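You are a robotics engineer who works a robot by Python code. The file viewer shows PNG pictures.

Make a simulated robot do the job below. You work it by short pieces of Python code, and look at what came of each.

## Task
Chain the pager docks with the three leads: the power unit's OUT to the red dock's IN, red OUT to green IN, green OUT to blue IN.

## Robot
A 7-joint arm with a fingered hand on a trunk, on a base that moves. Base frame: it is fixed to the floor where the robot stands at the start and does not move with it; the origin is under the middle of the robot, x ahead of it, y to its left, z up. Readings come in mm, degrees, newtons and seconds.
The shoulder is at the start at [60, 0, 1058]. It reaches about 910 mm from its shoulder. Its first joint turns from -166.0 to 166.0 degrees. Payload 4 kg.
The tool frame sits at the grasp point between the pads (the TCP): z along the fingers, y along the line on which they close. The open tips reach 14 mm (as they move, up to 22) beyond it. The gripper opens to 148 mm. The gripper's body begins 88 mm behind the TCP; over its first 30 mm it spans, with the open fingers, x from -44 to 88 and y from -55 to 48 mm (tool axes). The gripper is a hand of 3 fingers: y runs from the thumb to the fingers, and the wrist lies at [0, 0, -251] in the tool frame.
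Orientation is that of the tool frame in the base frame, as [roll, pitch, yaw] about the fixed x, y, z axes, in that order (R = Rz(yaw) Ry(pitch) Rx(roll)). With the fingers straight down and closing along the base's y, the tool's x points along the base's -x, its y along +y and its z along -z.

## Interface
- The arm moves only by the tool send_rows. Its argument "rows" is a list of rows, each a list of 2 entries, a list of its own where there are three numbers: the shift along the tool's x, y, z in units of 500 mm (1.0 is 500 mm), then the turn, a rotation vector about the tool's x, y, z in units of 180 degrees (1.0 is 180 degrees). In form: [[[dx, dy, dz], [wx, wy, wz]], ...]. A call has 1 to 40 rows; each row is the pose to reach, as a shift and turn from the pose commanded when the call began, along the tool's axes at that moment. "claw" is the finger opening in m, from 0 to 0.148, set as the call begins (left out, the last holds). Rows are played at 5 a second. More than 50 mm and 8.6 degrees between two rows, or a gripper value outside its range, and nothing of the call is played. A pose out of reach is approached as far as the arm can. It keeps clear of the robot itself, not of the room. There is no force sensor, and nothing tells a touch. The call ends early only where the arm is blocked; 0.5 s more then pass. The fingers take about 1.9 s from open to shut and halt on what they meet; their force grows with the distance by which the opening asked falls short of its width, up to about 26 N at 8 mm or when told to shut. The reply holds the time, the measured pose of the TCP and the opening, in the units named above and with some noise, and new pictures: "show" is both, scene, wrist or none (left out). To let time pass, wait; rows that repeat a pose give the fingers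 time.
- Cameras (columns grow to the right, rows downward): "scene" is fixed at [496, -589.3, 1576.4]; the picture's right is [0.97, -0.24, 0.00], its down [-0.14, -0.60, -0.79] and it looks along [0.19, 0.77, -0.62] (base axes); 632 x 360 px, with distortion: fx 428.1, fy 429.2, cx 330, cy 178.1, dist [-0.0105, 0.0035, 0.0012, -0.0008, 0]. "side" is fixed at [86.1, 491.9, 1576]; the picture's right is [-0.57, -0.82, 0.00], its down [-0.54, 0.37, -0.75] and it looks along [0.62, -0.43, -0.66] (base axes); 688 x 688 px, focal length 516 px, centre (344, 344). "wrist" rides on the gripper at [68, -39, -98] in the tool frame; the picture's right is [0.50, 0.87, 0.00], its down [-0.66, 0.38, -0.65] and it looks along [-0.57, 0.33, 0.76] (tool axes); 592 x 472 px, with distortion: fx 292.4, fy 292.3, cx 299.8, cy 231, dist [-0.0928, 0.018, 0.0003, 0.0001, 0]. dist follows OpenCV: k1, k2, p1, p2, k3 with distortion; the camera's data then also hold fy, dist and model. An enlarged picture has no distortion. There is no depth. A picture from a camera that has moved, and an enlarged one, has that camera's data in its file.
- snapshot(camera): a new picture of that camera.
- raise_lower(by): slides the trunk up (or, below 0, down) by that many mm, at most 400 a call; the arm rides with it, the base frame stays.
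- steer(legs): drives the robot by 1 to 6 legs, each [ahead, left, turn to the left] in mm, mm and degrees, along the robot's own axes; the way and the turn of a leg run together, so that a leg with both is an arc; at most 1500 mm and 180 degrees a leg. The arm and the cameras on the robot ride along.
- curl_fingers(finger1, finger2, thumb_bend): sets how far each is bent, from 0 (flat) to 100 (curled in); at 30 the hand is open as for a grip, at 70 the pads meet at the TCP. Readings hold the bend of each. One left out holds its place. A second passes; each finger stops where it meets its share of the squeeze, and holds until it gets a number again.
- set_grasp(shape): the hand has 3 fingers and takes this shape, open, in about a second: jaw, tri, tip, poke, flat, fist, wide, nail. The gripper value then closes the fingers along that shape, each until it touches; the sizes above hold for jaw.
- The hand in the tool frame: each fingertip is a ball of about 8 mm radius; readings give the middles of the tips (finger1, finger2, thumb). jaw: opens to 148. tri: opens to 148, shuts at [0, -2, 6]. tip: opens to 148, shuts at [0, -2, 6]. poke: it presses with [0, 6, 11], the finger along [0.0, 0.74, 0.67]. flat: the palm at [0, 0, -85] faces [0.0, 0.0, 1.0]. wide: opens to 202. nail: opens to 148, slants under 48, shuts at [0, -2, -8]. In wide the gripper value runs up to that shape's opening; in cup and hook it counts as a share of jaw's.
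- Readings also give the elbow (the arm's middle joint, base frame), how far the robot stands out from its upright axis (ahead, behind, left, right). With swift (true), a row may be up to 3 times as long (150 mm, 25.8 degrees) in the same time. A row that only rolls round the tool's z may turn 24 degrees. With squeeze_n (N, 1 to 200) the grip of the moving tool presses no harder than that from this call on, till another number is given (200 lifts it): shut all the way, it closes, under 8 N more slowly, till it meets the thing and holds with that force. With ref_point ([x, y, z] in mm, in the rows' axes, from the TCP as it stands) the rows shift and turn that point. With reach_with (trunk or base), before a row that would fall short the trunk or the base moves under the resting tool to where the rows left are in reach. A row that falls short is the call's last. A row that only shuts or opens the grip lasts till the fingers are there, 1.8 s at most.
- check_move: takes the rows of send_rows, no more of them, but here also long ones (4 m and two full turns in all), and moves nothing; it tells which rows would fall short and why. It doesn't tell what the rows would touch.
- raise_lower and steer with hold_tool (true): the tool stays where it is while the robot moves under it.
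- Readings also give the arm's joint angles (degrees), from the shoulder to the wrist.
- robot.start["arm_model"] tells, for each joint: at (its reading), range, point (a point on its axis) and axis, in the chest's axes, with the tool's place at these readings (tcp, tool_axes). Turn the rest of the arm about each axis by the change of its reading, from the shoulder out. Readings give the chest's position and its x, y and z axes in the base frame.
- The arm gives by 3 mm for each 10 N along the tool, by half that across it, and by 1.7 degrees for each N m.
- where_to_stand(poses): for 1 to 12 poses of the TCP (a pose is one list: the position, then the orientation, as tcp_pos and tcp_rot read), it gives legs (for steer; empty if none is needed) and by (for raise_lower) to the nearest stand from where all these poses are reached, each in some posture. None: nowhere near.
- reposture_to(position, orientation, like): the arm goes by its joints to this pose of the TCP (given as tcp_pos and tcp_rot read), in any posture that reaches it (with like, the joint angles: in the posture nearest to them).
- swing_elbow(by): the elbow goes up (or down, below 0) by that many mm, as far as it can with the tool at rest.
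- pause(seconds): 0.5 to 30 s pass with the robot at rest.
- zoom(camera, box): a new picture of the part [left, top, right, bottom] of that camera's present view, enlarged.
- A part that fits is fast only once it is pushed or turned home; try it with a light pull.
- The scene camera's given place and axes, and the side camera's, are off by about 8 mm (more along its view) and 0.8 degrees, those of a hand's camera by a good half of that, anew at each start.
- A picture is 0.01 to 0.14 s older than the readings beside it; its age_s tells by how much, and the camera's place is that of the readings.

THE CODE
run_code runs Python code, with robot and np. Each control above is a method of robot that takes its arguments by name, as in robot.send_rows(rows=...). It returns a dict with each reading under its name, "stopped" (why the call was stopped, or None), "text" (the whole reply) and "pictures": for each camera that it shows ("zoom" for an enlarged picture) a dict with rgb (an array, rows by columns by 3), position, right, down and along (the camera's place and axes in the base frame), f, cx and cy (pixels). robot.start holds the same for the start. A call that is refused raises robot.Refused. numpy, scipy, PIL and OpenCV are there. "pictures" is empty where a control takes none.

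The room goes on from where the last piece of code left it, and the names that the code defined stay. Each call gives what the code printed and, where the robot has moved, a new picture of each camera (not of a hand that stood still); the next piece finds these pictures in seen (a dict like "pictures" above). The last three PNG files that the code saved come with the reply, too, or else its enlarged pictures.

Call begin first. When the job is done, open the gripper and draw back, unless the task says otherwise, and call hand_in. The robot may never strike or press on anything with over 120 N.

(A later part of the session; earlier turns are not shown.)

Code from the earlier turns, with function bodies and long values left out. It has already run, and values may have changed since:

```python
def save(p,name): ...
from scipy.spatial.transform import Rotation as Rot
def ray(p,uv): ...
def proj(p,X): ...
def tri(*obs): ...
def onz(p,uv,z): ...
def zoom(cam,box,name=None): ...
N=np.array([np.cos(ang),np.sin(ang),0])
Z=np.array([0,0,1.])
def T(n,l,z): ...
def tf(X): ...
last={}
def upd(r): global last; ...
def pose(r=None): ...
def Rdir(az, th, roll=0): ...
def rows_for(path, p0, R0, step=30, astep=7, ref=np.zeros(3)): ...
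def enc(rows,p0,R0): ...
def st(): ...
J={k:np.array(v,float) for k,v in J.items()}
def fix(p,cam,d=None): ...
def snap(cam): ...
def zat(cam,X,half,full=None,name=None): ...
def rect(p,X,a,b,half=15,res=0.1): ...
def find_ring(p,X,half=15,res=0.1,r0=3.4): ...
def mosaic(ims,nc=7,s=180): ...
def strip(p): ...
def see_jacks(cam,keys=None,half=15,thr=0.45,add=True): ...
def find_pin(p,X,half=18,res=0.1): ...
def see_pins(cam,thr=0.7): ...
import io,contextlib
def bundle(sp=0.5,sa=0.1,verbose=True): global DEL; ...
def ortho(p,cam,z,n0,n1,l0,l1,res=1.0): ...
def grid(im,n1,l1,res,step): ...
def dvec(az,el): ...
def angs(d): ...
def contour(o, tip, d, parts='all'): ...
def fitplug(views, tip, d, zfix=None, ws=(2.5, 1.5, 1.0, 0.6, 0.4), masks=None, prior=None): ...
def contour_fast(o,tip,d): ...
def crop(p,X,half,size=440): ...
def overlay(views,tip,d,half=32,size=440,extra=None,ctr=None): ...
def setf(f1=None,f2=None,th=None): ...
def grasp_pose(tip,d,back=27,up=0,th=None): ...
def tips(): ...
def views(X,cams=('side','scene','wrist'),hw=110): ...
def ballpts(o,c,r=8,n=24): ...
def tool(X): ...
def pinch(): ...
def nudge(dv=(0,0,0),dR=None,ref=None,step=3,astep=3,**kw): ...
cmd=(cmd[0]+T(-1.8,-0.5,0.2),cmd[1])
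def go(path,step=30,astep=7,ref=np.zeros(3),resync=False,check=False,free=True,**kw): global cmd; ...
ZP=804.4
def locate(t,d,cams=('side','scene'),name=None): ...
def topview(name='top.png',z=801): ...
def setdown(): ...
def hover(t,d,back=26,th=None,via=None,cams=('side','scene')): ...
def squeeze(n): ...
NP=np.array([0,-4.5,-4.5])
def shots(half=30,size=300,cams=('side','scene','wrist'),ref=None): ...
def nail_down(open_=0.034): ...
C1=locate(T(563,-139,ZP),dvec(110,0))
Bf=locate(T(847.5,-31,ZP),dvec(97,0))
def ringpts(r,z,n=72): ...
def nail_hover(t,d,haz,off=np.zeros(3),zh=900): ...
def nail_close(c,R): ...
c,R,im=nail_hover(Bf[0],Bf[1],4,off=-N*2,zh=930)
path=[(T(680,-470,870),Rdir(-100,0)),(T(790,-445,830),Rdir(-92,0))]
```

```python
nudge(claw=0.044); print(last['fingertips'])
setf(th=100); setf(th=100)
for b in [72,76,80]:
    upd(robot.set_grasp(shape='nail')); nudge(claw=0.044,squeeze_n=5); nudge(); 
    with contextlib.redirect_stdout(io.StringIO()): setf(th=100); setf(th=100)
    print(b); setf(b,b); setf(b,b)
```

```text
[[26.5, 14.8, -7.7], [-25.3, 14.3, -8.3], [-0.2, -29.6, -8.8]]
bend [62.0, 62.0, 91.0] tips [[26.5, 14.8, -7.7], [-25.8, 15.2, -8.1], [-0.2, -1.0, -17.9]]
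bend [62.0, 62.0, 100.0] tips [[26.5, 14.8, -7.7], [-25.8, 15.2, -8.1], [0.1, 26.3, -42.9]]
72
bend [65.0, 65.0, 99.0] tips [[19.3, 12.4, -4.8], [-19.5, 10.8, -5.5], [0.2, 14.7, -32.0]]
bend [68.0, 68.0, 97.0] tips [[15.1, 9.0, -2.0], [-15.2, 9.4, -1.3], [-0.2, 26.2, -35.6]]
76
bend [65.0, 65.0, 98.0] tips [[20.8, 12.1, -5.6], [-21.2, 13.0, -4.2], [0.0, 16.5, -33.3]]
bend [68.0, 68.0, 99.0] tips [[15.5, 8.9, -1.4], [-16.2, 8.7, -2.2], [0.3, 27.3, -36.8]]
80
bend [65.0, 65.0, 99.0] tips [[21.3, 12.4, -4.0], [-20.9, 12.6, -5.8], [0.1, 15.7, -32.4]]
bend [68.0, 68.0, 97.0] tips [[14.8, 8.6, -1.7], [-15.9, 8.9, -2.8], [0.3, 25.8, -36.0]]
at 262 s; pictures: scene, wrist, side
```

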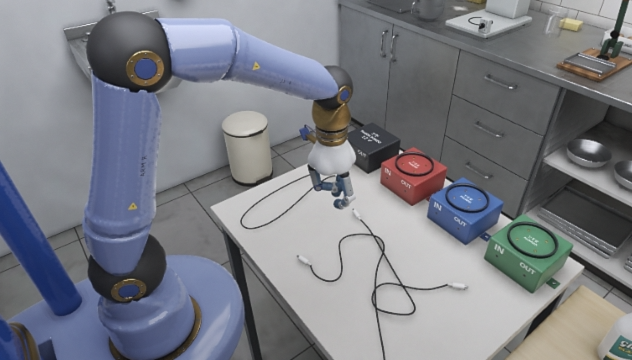

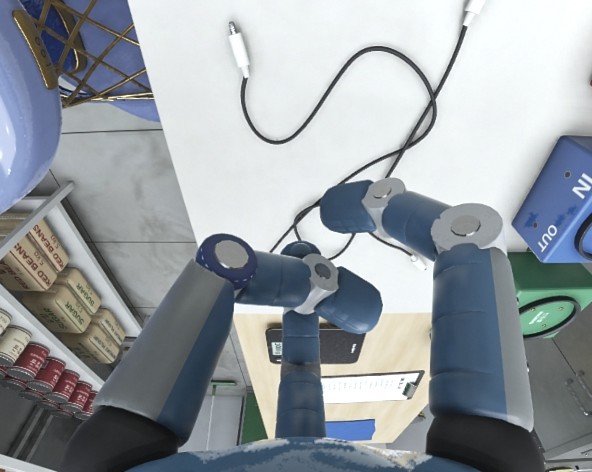

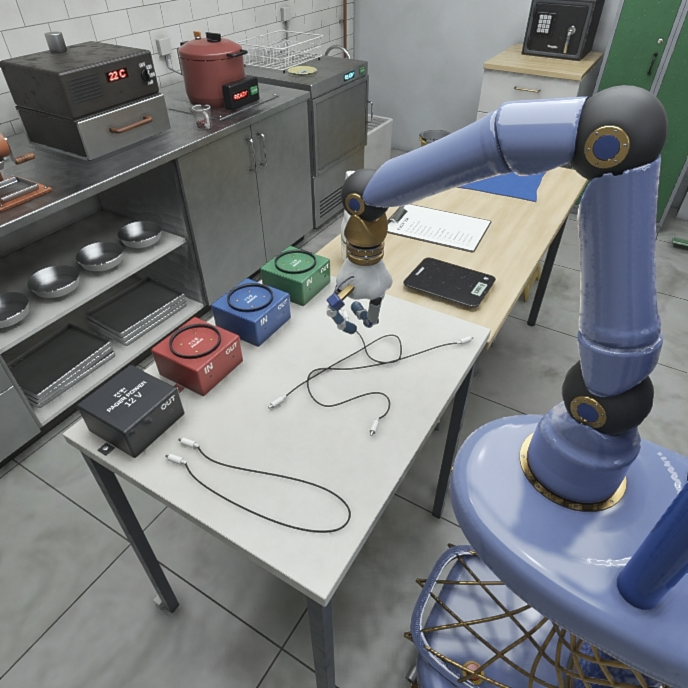

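```python
def quiet(f,*a,**k):
    with contextlib.redirect_stdout(io.StringIO()): return f(*a,**k)
def prep_pinch(gap=0.027):
    nudge(squeeze_n=26); upd(robot.set_grasp(shape='nail')); upd(robot.pause(seconds=0.5)); nudge(claw=gap); nudge()
    quiet(setf,th=100); setf(th=100); nudge(squeeze_n=5)
prep_pinch()
TH=30; PIN=np.array([0,7.5,-5.5])
t,d,im=hover(C1[0],C1[1],back=26,via=[(T(600,-170,950),Rdir(50,15))])
t=(t+C1[0])/2
p,R=grasp_pose(t,d,back=26,up=10)
go([(p,R)],ref=PIN,step=8,free=False); st()
for i in range(7):
    nudge(-Z*1.2,free=False); print(round((cmd[0]+cmd[1]@PIN)[2],1),tf(pinch()),last['joint angles'][1:6:2],last['fingertips'][:2])
save(shots(32,400).reshape(3,400,400,3).transpose(1,0,2,3).reshape(400,1200,3),'o1.png')
```

```text
bend [68.0, 68.0, 100.0] tips [[17.6, 11.0, -8.2], [-18.6, 10.1, -7.8], [0.5, 27.4, -38.1]]
plug [ 563.63 -139.99  804.39] [102.2   0.7]
tcp(n,l,z) [ 568.27 -168.07  832.6 ] err [-1.19  0.78  1.58] [0.03 0.18 0.04] q [41.7, 35.6, 31.3, 123.1, 14.1, 40.3, -127.9] trunk [-493.0, 97.0]
plug [ 563.59 -142.95  807.53] [102.1   0. ]
wrist, in commanded frame [ 564.78 -143.73  805.95]
tcp(n,l,z) [ 570.82 -169.97  808.2 ] err [0.39 1.04 1.54] [-0.02  0.1   0.31] q [40.9, 39.5, 30.1, 122.5, 12.8, 37.3, -128.5] trunk [-493.0, 97.0]
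814.0 [ 569.13 -166.43  816.01] [39.7, 122.5, 37.1] [[17.6, 11.0, -8.2], [-18.6, 10.1, -7.8]]
812.8 [ 569.04 -166.39  813.81] [39.9, 122.5, 37.0] [[17.6, 11.0, -8.2], [-18.6, 10.1, -7.8]]
811.6 [ 569.6  -165.87  813.01] [40.2, 122.4, 36.7] [[17.6, 11.0, -8.2], [-18.6, 10.1, -7.8]]
810.4 [ 570.01 -166.17  810.51] [40.4, 122.4, 36.5] [[17.6, 11.0, -8.2], [-18.6, 10.1, -7.8]]
809.2 [ 570.01 -166.17  810.51] [40.4, 122.4, 36.5] [[17.6, 11.0, -8.2], [-18.6, 10.1, -7.8]]
808.0 [ 569.63 -166.54  808.91] [40.8, 122.3, 36.3] [[17.6, 11.0, -8.2], [-18.6, 10.1, -7.8]]
806.8 [ 569.54 -166.5   808.21] [40.9, 122.5, 36.1] [[17.6, 11.0, -8.2], [-18.6, 10.1, -7.8]]
at 281 s; pictures: scene, wrist, side, o1.png
```

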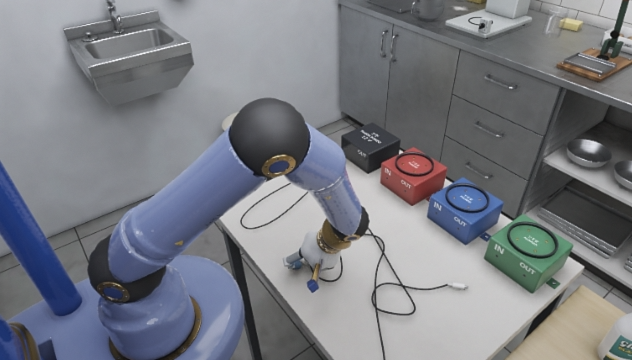

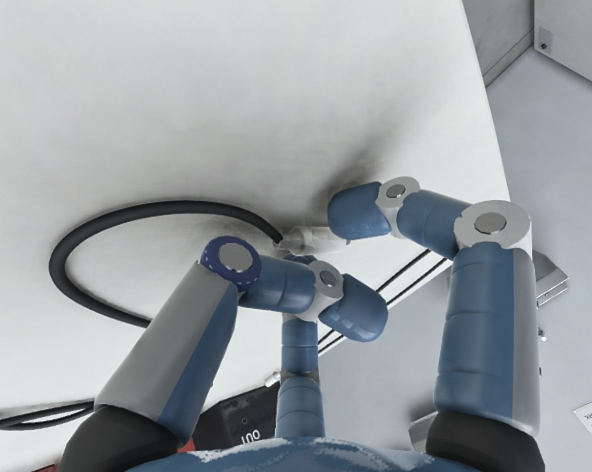

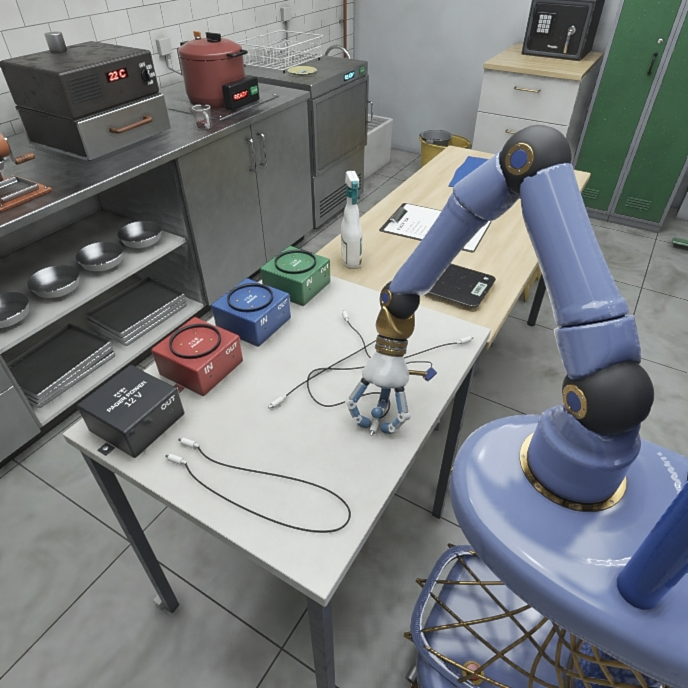

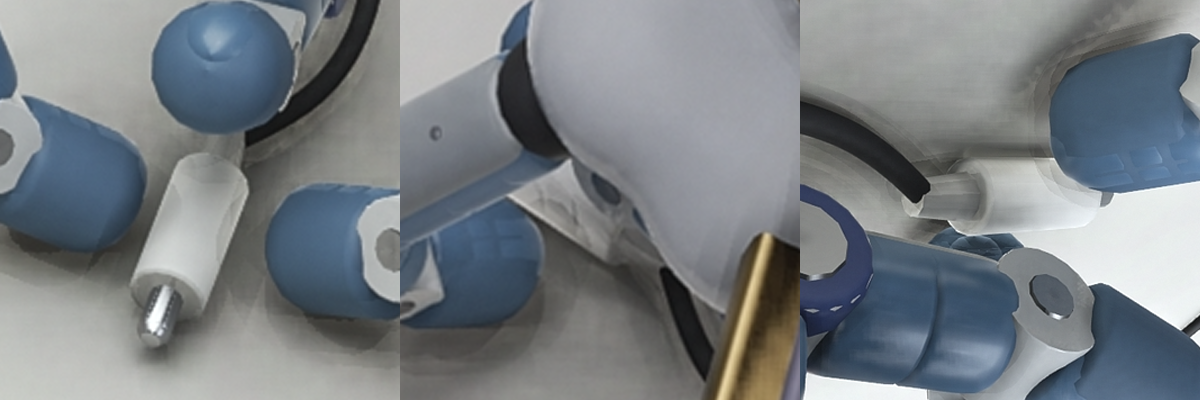

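```python
for i in range(5):
    quiet(nudge,-Z*1.2,free=False); print(round((cmd[0]+cmd[1]@PIN)[2],1),tf(pinch()),last['joint angles'][1:6:2],last['fingertips'][:2])
```

```text
805.6 [ 569.42 -166.01  808.21] [41.1, 122.4, 35.9] [[17.6, 11.0, -8.2], [-18.6, 10.1, -7.8]]
804.4 [ 567.76 -167.25  805.91] [41.2, 122.5, 35.8] [[17.6, 11.0, -8.2], [-19.0, 11.2, -8.1]]
803.2 [ 569.53 -167.73  805.52] [41.4, 122.3, 35.8] [[17.8, 10.5, -9.5], [-18.7, 10.9, -9.6]]
802.0 [ 569.48 -167.82  805.42] [41.4, 122.3, 35.8] [[17.8, 10.5, -9.5], [-18.7, 10.9, -9.6]]
800.8 [ 569.45 -168.13  805.22] [41.5, 122.2, 35.9] [[18.5, 12.6, -8.6], [-17.5, 11.9, -8.7]]
at 284 s; pictures: scene, wrist, side
```

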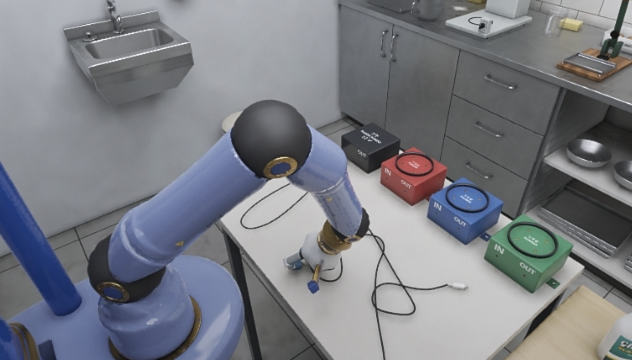

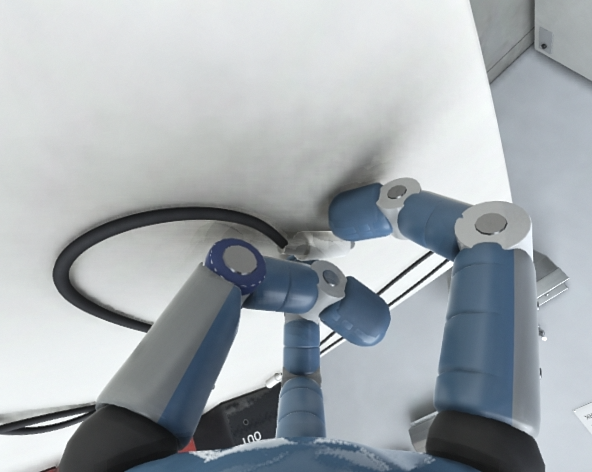

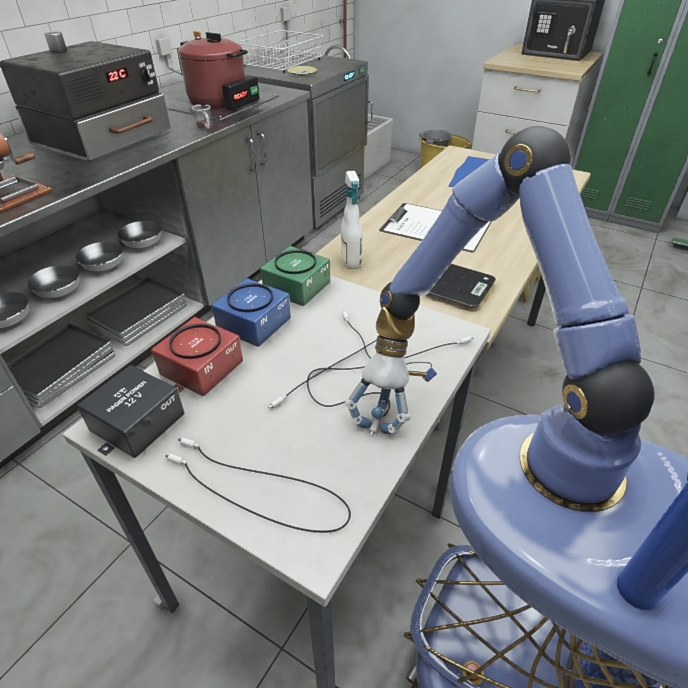

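```python
quiet(nudge,Z*9,free=False); quiet(nudge,Z*(807.6-(cmd[0]+cmd[1]@PIN)[2]),free=False); st(); print(last['fingertips'])
ims=[]
setf(80,80); print(tf(pinch())); setf(80,80); print(tf(pinch())); ims.append(shots(cams=('side','wrist')))
nudge(Z*7,step=3,free=False); setf(80,80); ims.append(shots(cams=('side','wrist')))
squeeze(8); setf(80,80); ims.append(shots(cams=('side','wrist')))
squeeze(12); setf(80,80); ims.append(shots(cams=('side','wrist')))
save(np.hstack(ims),'o1.png')
```

```text
tcp(n,l,z) [ 569.8  -170.28  799.5 ] err [-0.63  0.72  0.41] [-0.04  0.2   0.21] q [40.9, 40.9, 29.7, 122.3, 12.3, 36.3, -128.7] trunk [-493.0, 97.0]
[[19.3, 10.3, -7.8], [-18.9, 11.3, -7.7], [-0.2, 28.2, -39.2]]
bend [69.0, 69.0, 100.0] tips [[15.9, 9.1, -4.9], [-15.9, 9.5, -4.8], [-0.1, 28.9, -40.4]]
[ 568.89 -167.67  809.92]
bend [70.0, 70.0, 100.0] tips [[14.3, 9.1, -5.0], [-13.5, 9.1, -5.0], [0.2, 27.0, -41.8]]
[ 569.03 -167.84  810.12]
bend [71.0, 70.0, 100.0] tips [[12.0, 7.1, -3.1], [-12.0, 6.7, -1.8], [0.7, 25.0, -43.0]]
bend [70.0, 70.0, 100.0] tips [[12.4, 5.8, -0.5], [-11.8, 5.8, -1.1], [-0.1, 26.6, -42.4]]
bend [70.0, 70.0, 100.0] tips [[10.7, 5.9, 0.2], [-11.7, 5.3, 0.0], [0.6, 26.9, -41.0]]
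at 293 s; pictures: scene, wrist, side, o1.png
```

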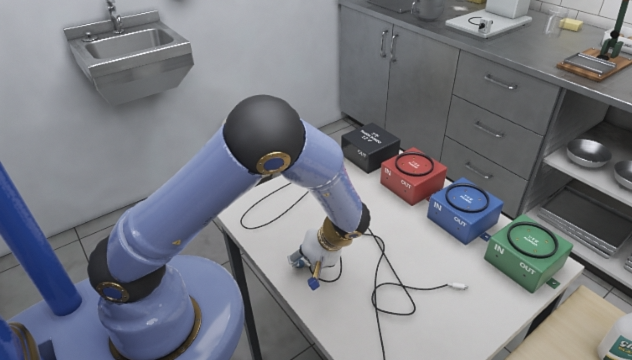

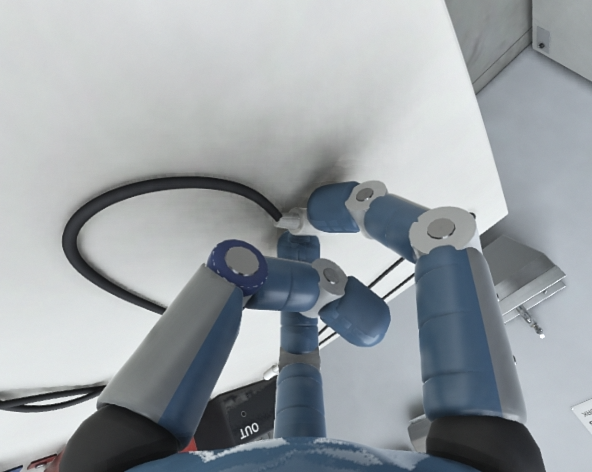

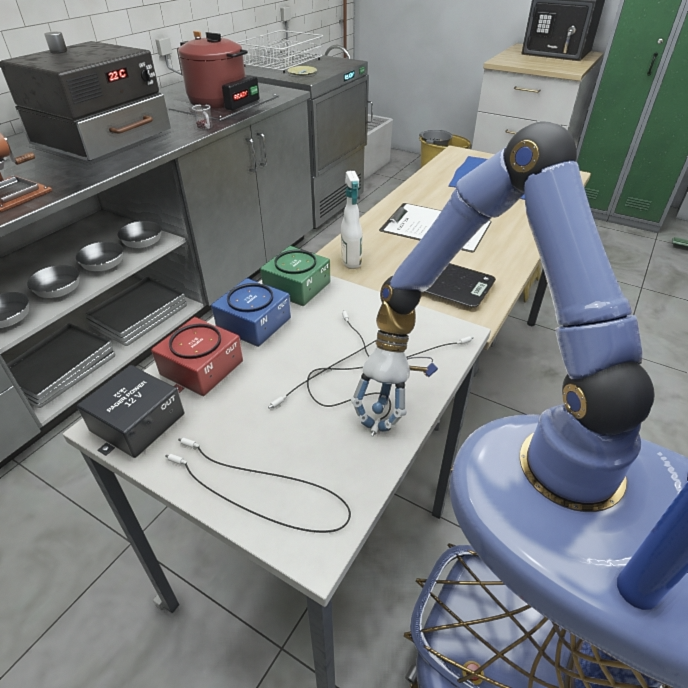

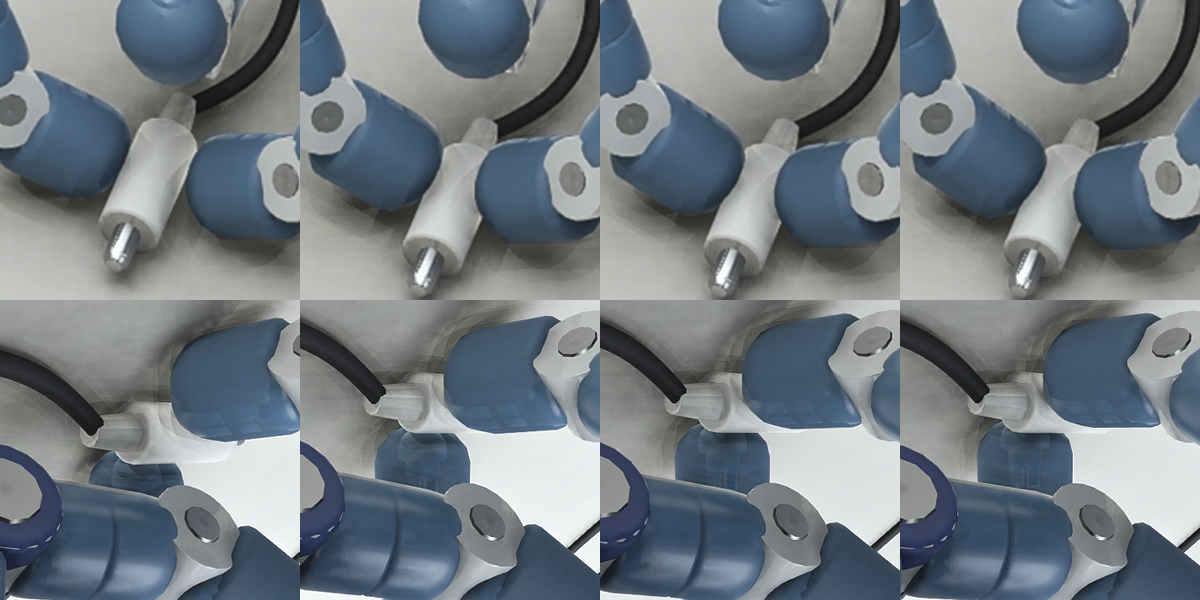

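```python
squeeze(26); setf(62,62); nudge(Z*80,step=15)
upd(robot.set_grasp(shape='jaw')); upd(robot.pause(seconds=0.5))
quiet(setf,f1=100); setf(f1=100); quiet(setf,f2=63,th=63); setf(f2=63,th=63)
# pinch frame: forward is the tool azimuth 30 deg
FW=np.array([np.cos(np.pi/6),np.sin(np.pi/6),0]); LAT=np.array([-FW[1],FW[0],0])
M=np.stack([np.cross(FW,[0,0,1.]),FW,np.array([0,0,1.])],1)   # columns: x',y',z' in tool axes
def R2(az,th,roll=0): return Rdir(az,th,roll)@M.T
TH=45; PIN=-7.5*FW+np.array([0,0,7.])
def grasp_pose(tip,d,back=27,up=0,th=None):
    az=angs(d)[0]; return tip-d*back+Z*up,R2(az,TH if th is None else th)
C1=locate(C1[0],C1[1]); save(C1[2],'o2.png')
p,R=grasp_pose(C1[0],C1[1],back=26,up=60)
print(go([(p,R)],ref=PIN,check=True))
print(go([(J['Po']-N*20,R2(0,45))],ref=PIN,check=True))
print(go([(J['Go']-N*20,R2(0,45))],ref=PIN,check=True))
```

```text
bend [62.0, 63.0, 100.0] tips [[19.2, 11.2, 7.3], [-18.7, 11.4, 7.4], [0.2, 29.0, -38.8]]
bend [91.0, 30.0, 32.0] tips [[-18.5, -10.1, -26.0], [-71.1, 40.7, 6.0], [-0.4, -82.3, 6.0]]
bend [100.0, 63.0, 64.0] tips [[-17.9, -11.1, -45.7], [-17.8, 11.3, 6.5], [0.1, -12.9, -1.1]]
plug [ 561.73 -139.82  804.37] [101.4   0.5]
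every row is in reach
fingertips at the last pose, as now bent (base frame): [[611.0, 42.0, 892.0], [601.0, 89.0, 863.0], [578.0, 70.0, 871.0]]
every row is in reach
fingertips at the last pose, as now bent (base frame): [[756.0, 367.0, 865.0], [804.0, 367.0, 836.0], [790.0, 394.0, 843.0]]
every row is in reach
fingertips at the last pose, as now bent (base frame): [[974.0, -127.0, 865.0], [1022.0, -127.0, 836.0], [1008.0, -100.0, 843.0]]
at 303 s; pictures: scene, wrist, side, o2.png
```

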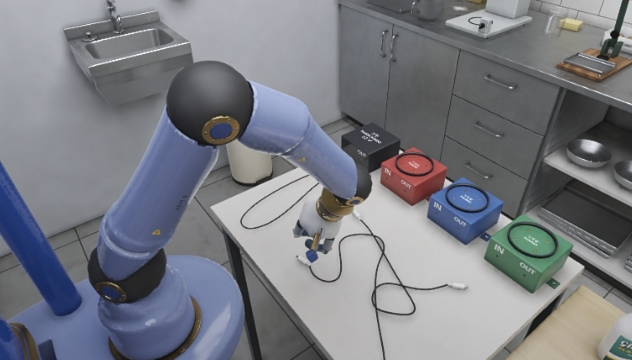

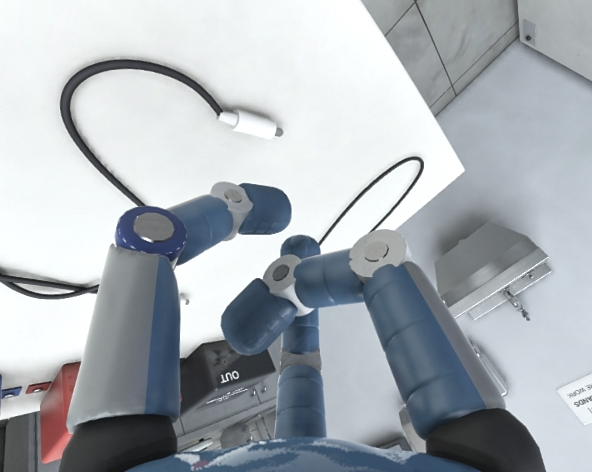

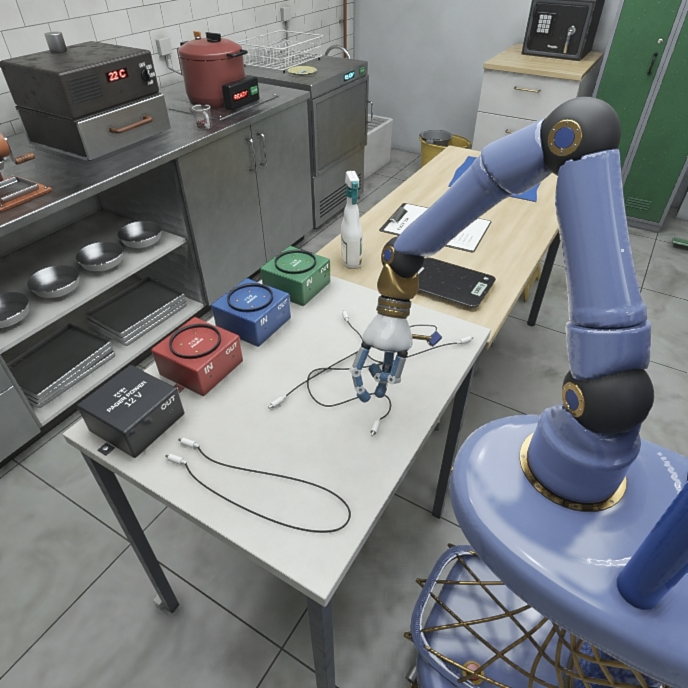

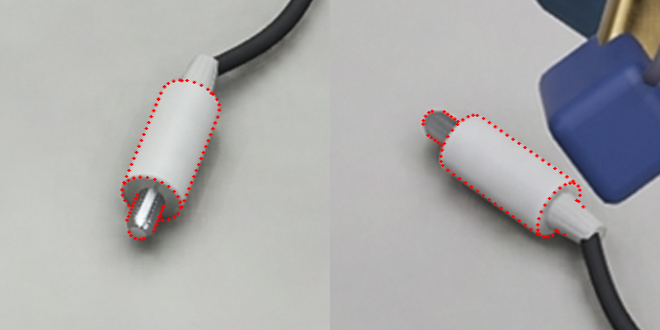

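```python
for b in [63,63,50,55,58,60,62,64,66,68,70,66,62,58]:
    r=quiet(setf,th=b,f2=55); print(b,r['bend'],r['fingertips'])
```

```text
63 [100.0, 55.0, 64.0] [[-17.9, -11.1, -45.7], [-30.7, 18.7, 5.5], [0.1, -12.9, -1.1]]
63 [100.0, 55.0, 64.0] [[-17.9, -11.1, -45.7], [-30.7, 18.7, 5.5], [0.1, -12.9, -1.1]]
50 [100.0, 55.0, 42.0] [[-17.9, -11.1, -45.7], [-30.7, 18.7, 5.5], [0.0, -35.8, -0.9]]
55 [100.0, 55.0, 56.0] [[-17.9, -11.1, -45.7], [-30.7, 18.7, 5.5], [0.0, -26.3, -1.7]]
58 [100.0, 55.0, 58.0] [[-17.9, -11.1, -45.7], [-30.7, 18.7, 5.5], [-0.2, -23.4, -2.2]]
60 [100.0, 55.0, 61.0] [[-17.9, -11.1, -45.7], [-30.7, 18.7, 5.5], [0.1, -17.4, -1.8]]
62 [100.0, 55.0, 63.0] [[-17.9, -11.1, -45.7], [-30.7, 18.7, 5.5], [0.0, -14.2, -1.4]]
64 [100.0, 55.0, 66.0] [[-17.9, -11.1, -45.7], [-30.7, 18.7, 5.5], [-0.4, -11.1, -1.4]]
66 [100.0, 55.0, 67.0] [[-17.9, -11.1, -45.7], [-30.7, 18.7, 5.5], [0.5, -8.7, -0.8]]
68 [100.0, 55.0, 69.0] [[-17.9, -11.1, -45.7], [-30.7, 18.7, 5.5], [0.0, -5.6, -0.2]]
70 [100.0, 55.0, 72.0] [[-17.9, -11.1, -45.7], [-30.7, 18.7, 5.5], [-0.2, -1.9, -0.2]]
66 [100.0, 55.0, 68.0] [[-17.9, -11.1, -45.7], [-30.7, 18.7, 5.5], [-0.1, -7.5, -0.6]]
62 [100.0, 55.0, 63.0] [[-17.9, -11.1, -45.7], [-30.7, 18.7, 5.5], [-0.2, -15.3, -0.5]]
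58 [100.0, 55.0, 58.0] [[-17.9, -11.1, -45.7], [-30.7, 18.7, 5.5], [0.0, -24.7, -0.8]]
at 317 s; pictures: scene, wrist, side
```

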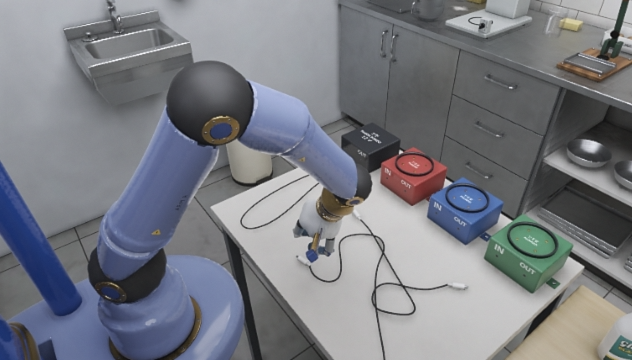

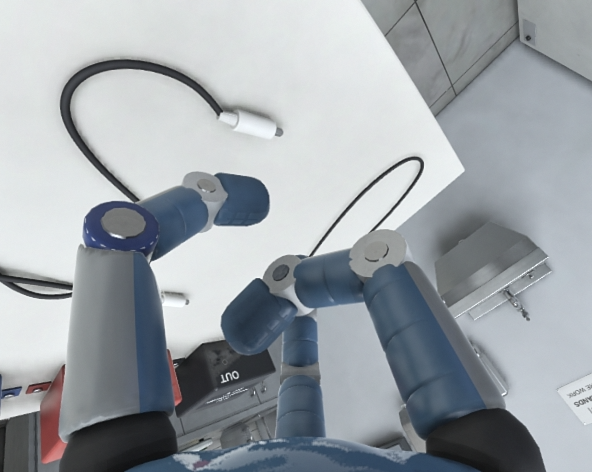

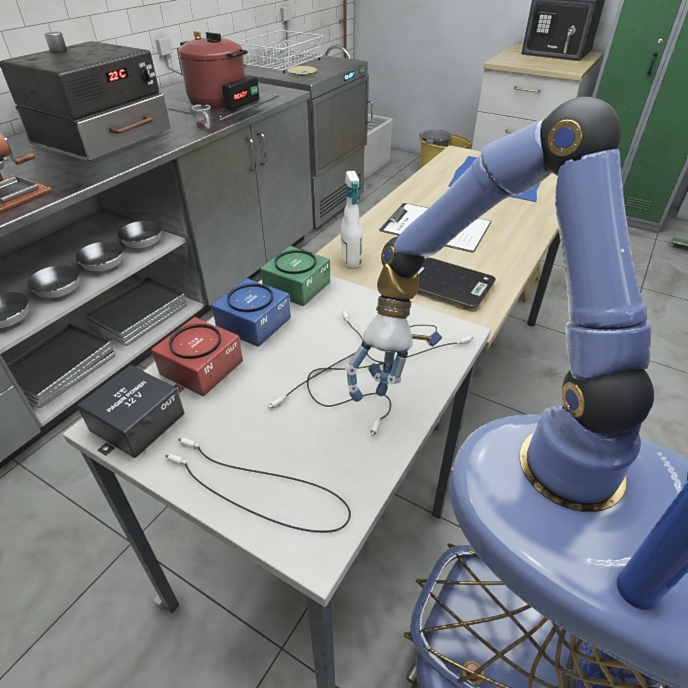

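```python
def prep2(b=63):
    nudge(squeeze_n=26); upd(robot.set_grasp(shape='jaw')); upd(robot.pause(seconds=1.5))
    quiet(setf,th=100); quiet(setf,th=100); quiet(setf,b,b); setf(b,b); nudge(squeeze_n=5)
nudge(Z*40,step=20); prep2()
def R2(az,th,roll=0): return Rot.from_rotvec(dvec(az,0)*np.radians(roll)).as_matrix()@Rdir(az+180,-th)
TH=42; PIN=np.array([0,7.5,7.])
p,R=grasp_pose(C1[0],C1[1],back=26,up=100)
path=[(T(590,-200,950),Rdir(20,0)),(p,R)]
print(go(path,ref=PIN,check=True))
t,d,im=hover(C1[0],C1[1],back=26,via=path)
save(im,'o2.png')
t=(t+C1[0])/2; t[2]=ZP
p,R=grasp_pose(t,d,back=26,up=12)
go([(p,R)],ref=PIN,step=8,free=False); st()
for i in range(7):
    quiet(nudge,-Z*1.2,free=False); print(round((cmd[0]+cmd[1]@PIN)[2],1),tf(pinch()),last['joint angles'][1:6:2],last['fingertips'][:2])
def wide(im,n=3): s=im.shape[1]; return im.reshape(-1,s,s,3).transpose(1,0,2,3).reshape(s,-1,3)
save(wide(shots(36,400)),'o1.png')
```

```text
bend [63.0, 63.0, 100.0] tips [[19.0, 10.0, 6.4], [-18.2, 9.7, 5.8], [-0.4, 27.4, -37.8]]
would fall short: row 28, 29 (row 28: joint 2, 7 at its end (1 is at the shoulder); short by 2.0 mm and 52.0 degrees; another posture of the arm reaches the last pose; with reach_with the robot looks for a place from which the rows are in reach)
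fingertips at the last pose, as now bent (base frame): [[603.0, 90.0, 903.0], [572.0, 69.0, 903.0], [612.0, 44.0, 923.0]]
plug [ 561.73 -139.83  804.38] [101.5   0.6]
tcp(n,l,z) [ 567.15 -161.98  848.6 ] err [ 0.39  1.81 -0.63] [0.11 0.02 0.06] q [29.7, 35.6, 11.4, 119.6, 35.6, 55.1, 30.5] trunk [-493.0, 97.0]
plug [ 561.98 -139.5   804.4 ] [101.   0.]
wrist, in commanded frame [ 561.59 -141.31  805.04]
tcp(n,l,z) [ 567.57 -163.49  827.9 ] err [1.11 1.72 1.29] [ 0.1   0.02 -0.04] q [30.0, 38.9, 11.3, 119.4, 36.3, 52.6, 28.6] trunk [-493.0, 97.0]
815.2 [ 567.39 -165.61  815.98] [39.1, 119.3, 52.4] [[19.0, 10.0, 6.4], [-18.2, 9.7, 5.8]]
814.0 [ 568.65 -164.75  814.18] [39.3, 119.3, 52.2] [[19.0, 10.0, 6.4], [-18.2, 9.7, 5.8]]
812.8 [ 568.65 -164.75  812.08] [39.6, 119.2, 52.1] [[19.0, 10.0, 6.4], [-18.2, 9.7, 5.8]]
811.6 [ 568.51 -165.56  811.38] [39.8, 119.2, 52.0] [[19.0, 10.0, 6.4], [-18.2, 9.7, 5.8]]
810.4 [ 567.74 -167.3   810.48] [40.0, 119.1, 51.9] [[19.0, 10.0, 6.4], [-18.2, 9.7, 5.8]]
809.2 [ 567.27 -165.89  810.28] [40.0, 119.2, 51.7] [[17.1, 9.7, 6.0], [-17.9, 9.9, 5.0]]
808.0 [ 566.91 -165.72  810.08] [40.1, 119.2, 51.7] [[18.0, 11.1, 5.7], [-17.4, 10.4, 4.5]]
at 338 s; pictures: scene, wrist, side, o2.png, o1.png
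```

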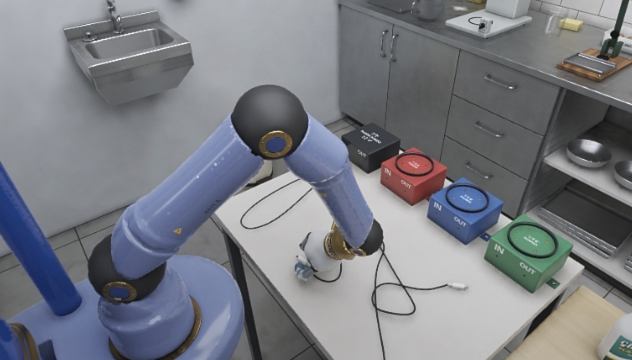

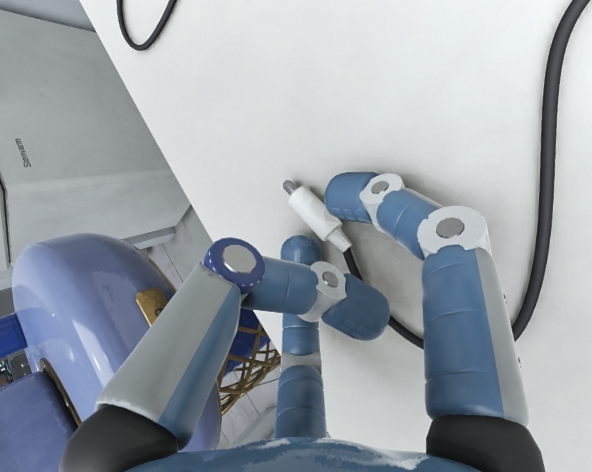

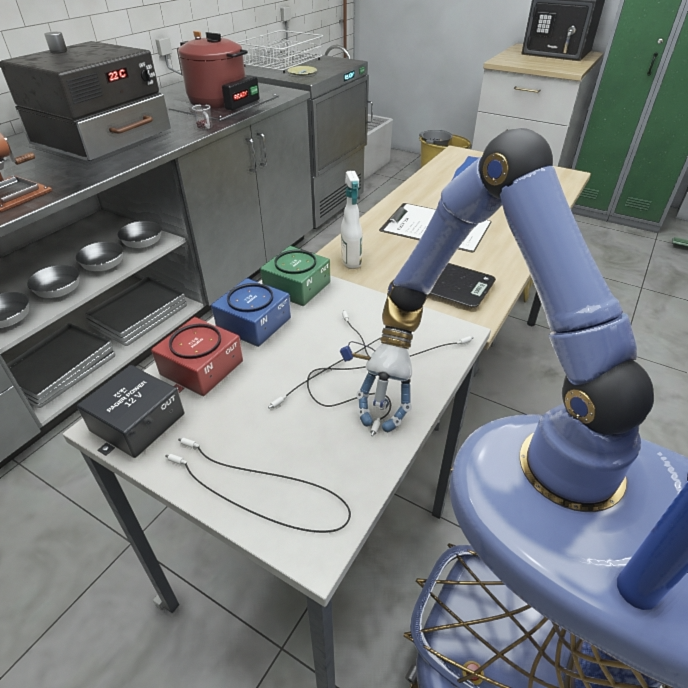

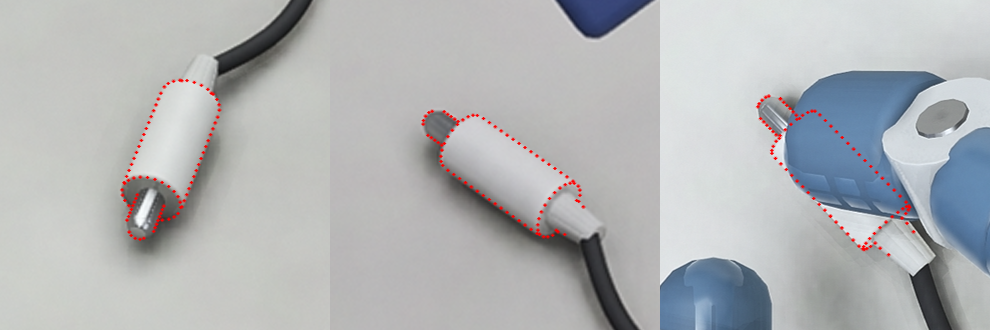

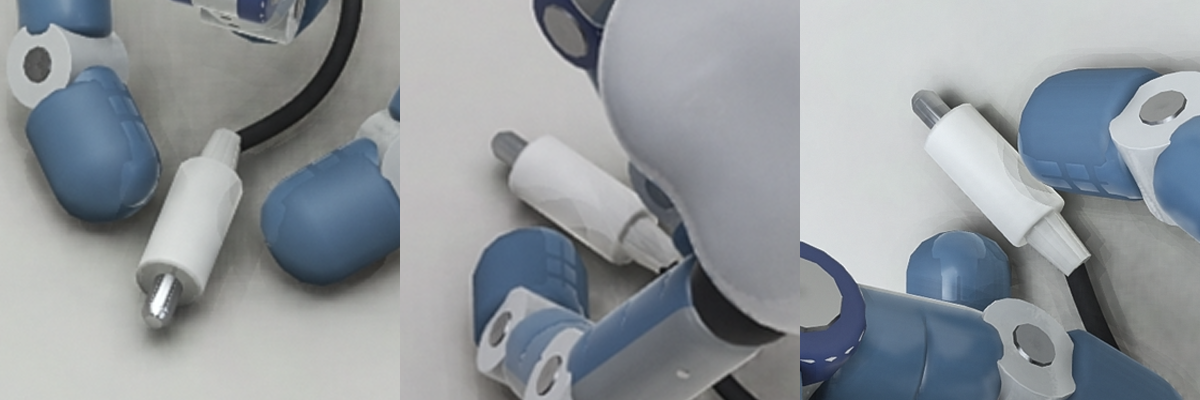

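```python
ims=[]; cams=('side','wrist')
setf(66,66); print(tf(pinch())); setf(70,70); print(tf(pinch())); ims.append(shots(cams=cams))
nudge(Z*9,step=3,free=False); print(last['fingertips']); setf(70,70); ims.append(shots(cams=cams))
squeeze(8); setf(70,70); ims.append(shots(cams=cams))
squeeze(12); setf(70,70); ims.append(shots(cams=cams))
save(np.hstack(ims),'o1.png')
```

```text
bend [67.0, 67.0, 100.0] tips [[12.8, 6.6, 4.2], [-13.4, 7.0, 4.5], [-0.3, 29.3, -39.0]]
[ 568.01 -165.45  808.48]
bend [66.0, 66.0, 100.0] tips [[12.3, 6.6, 6.8], [-11.8, 7.3, 6.2], [1.1, 28.6, -39.4]]
[ 568.69 -165.64  809.88]
[[12.0, 7.7, 6.9], [-12.1, 8.1, 7.1], [1.1, 28.6, -39.4]]
bend [66.0, 66.0, 100.0] tips [[12.8, 5.6, 8.0], [-12.6, 5.8, 7.6], [-0.5, 28.1, -40.7]]
bend [66.0, 66.0, 100.0] tips [[11.0, 7.0, 8.2], [-11.2, 7.1, 8.0], [0.0, 27.5, -40.0]]
bend [67.0, 67.0, 100.0] tips [[11.1, 5.1, 7.1], [-10.7, 4.6, 7.0], [-0.4, 28.5, -41.0]]
at 345 s; pictures: scene, wrist, side, o1.png
```

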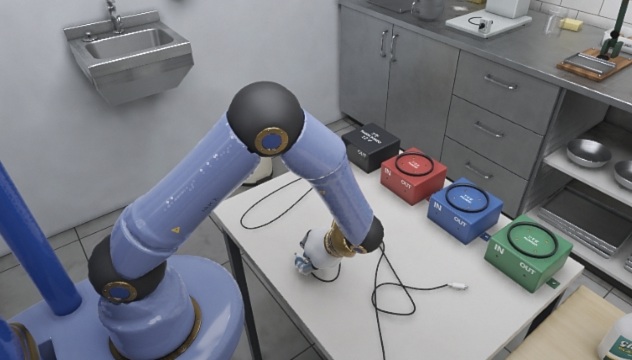

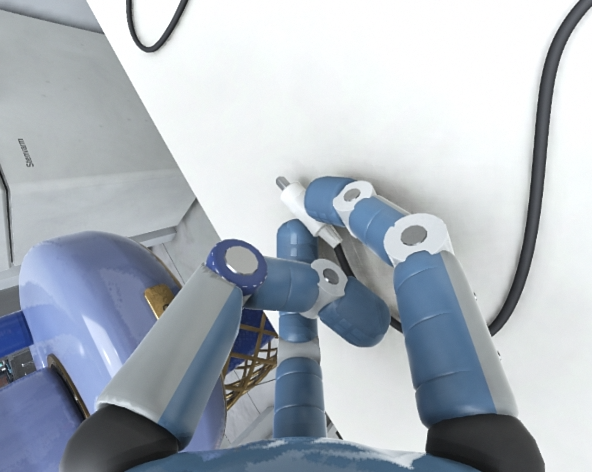

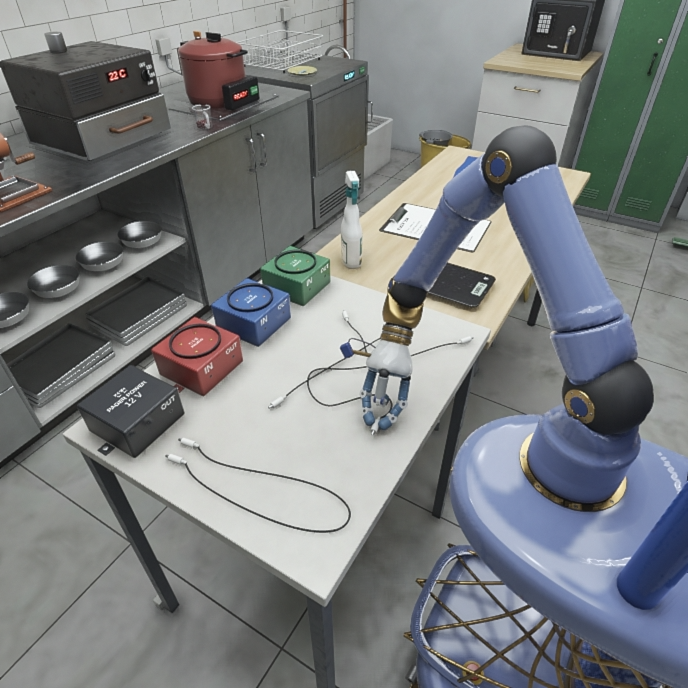

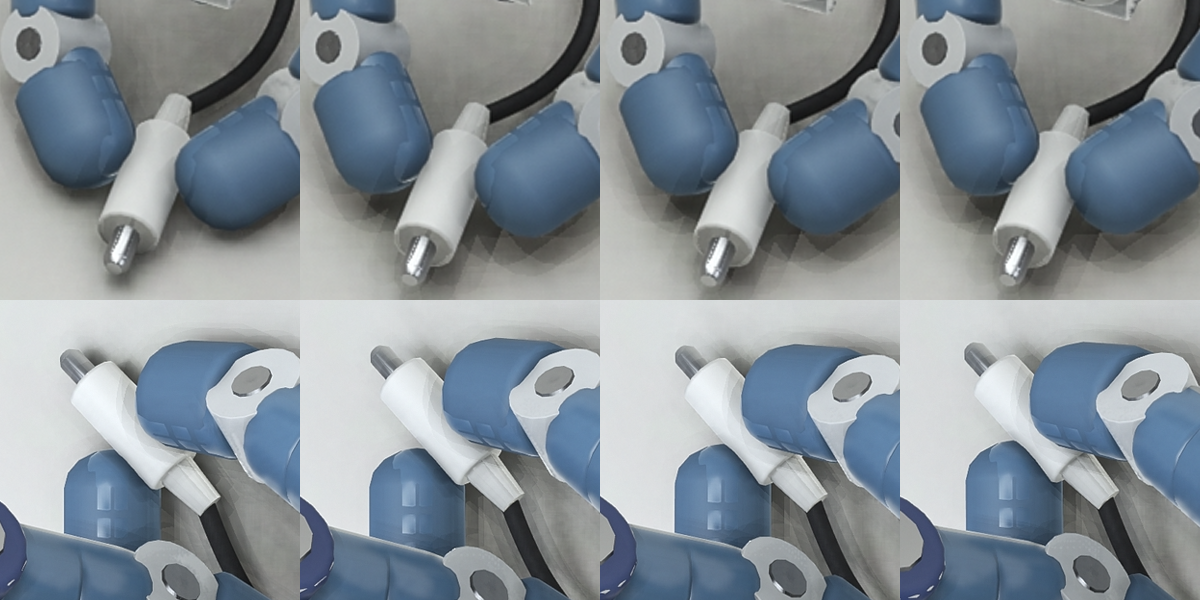

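```python
CAMT=None
def wrist_in_tool():
    p=fix(snap('wrist'),'wrist'); r=robot.pause(seconds=0.5)
    return p
# the wrist camera's pose in the tool frame, from the start's readings and averaged later ones
acc=[]
r=upd(robot.send_rows(rows=[[[0,0,0],[0,0,0]]],show='wrist'))
pw=fix(r['pictures']['wrist'],'wrist'); p,R=pose()
CAMT=dict(position=(pw['position']-p)@R,right=pw['right']@R,down=pw['down']@R,along=pw['along']@R); print(CAMT)
t,d=C1[0]+Z*8,C1[1]
V=views(t-d*15,cams=('side','wrist'),hw=100)
ts,ds=fitplug(V,t,d,ws=(3,2,1.2,0.8,0.5)); print('both',tf(ts),angs(ds),tool(ts),ds@R)
tw,dw=fitplug(V[1:],ts,ds,ws=(2,1.2,0.8,0.5)); print('wrist',tf(tw),angs(dw),tool(tw),dw@R)
im=np.hstack([overlay(V,ts,ds),overlay(V[1:],tw,dw)])
g0=crop(V[1],pinch(),30,440)['rgb']; w0=robot.zoom(camera='wrist',box=[255,160,375,260])['pictures']['zoom']['rgb']
nudge(Z*25,step=8); nudge(T(20,40,0),step=15); nudge(T(-20,-40,0),step=15); upd(robot.pause(seconds=3))
w1=robot.zoom(camera='wrist',box=[255,160,375,260])['pictures']['zoom']['rgb']
print(last['fingertips'])
save(im,'o1.png'); save(np.hstack([w0,w1]),'o2.png')
```

```text
{'position': array([ 70.48, -40.95, -96.93]), 'right': array([ 0.5 ,  0.87, -0.  ]), 'down': array([-0.66,  0.37, -0.65]), 'along': array([-0.57,  0.33,  0.76])}
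both [ 560.07 -136.37  811.59] (np.float64(100.18133067261735), np.float64(-0.4120628240221299)) [ -1.15 -11.97  31.86] [ 0.01 -0.74  0.68]
wrist [ 560.54 -136.45  812.03] (np.float64(100.93864931205087), np.float64(-0.6225425449244897)) [ -0.69 -12.14  31.42] [ 0.   -0.73  0.68]
[[11.1, 5.1, 7.1], [-10.7, 4.6, 7.0], [-0.4, 28.5, -41.0]]
at 352 s; pictures: scene, wrist, side, o1.png, o2.png
```

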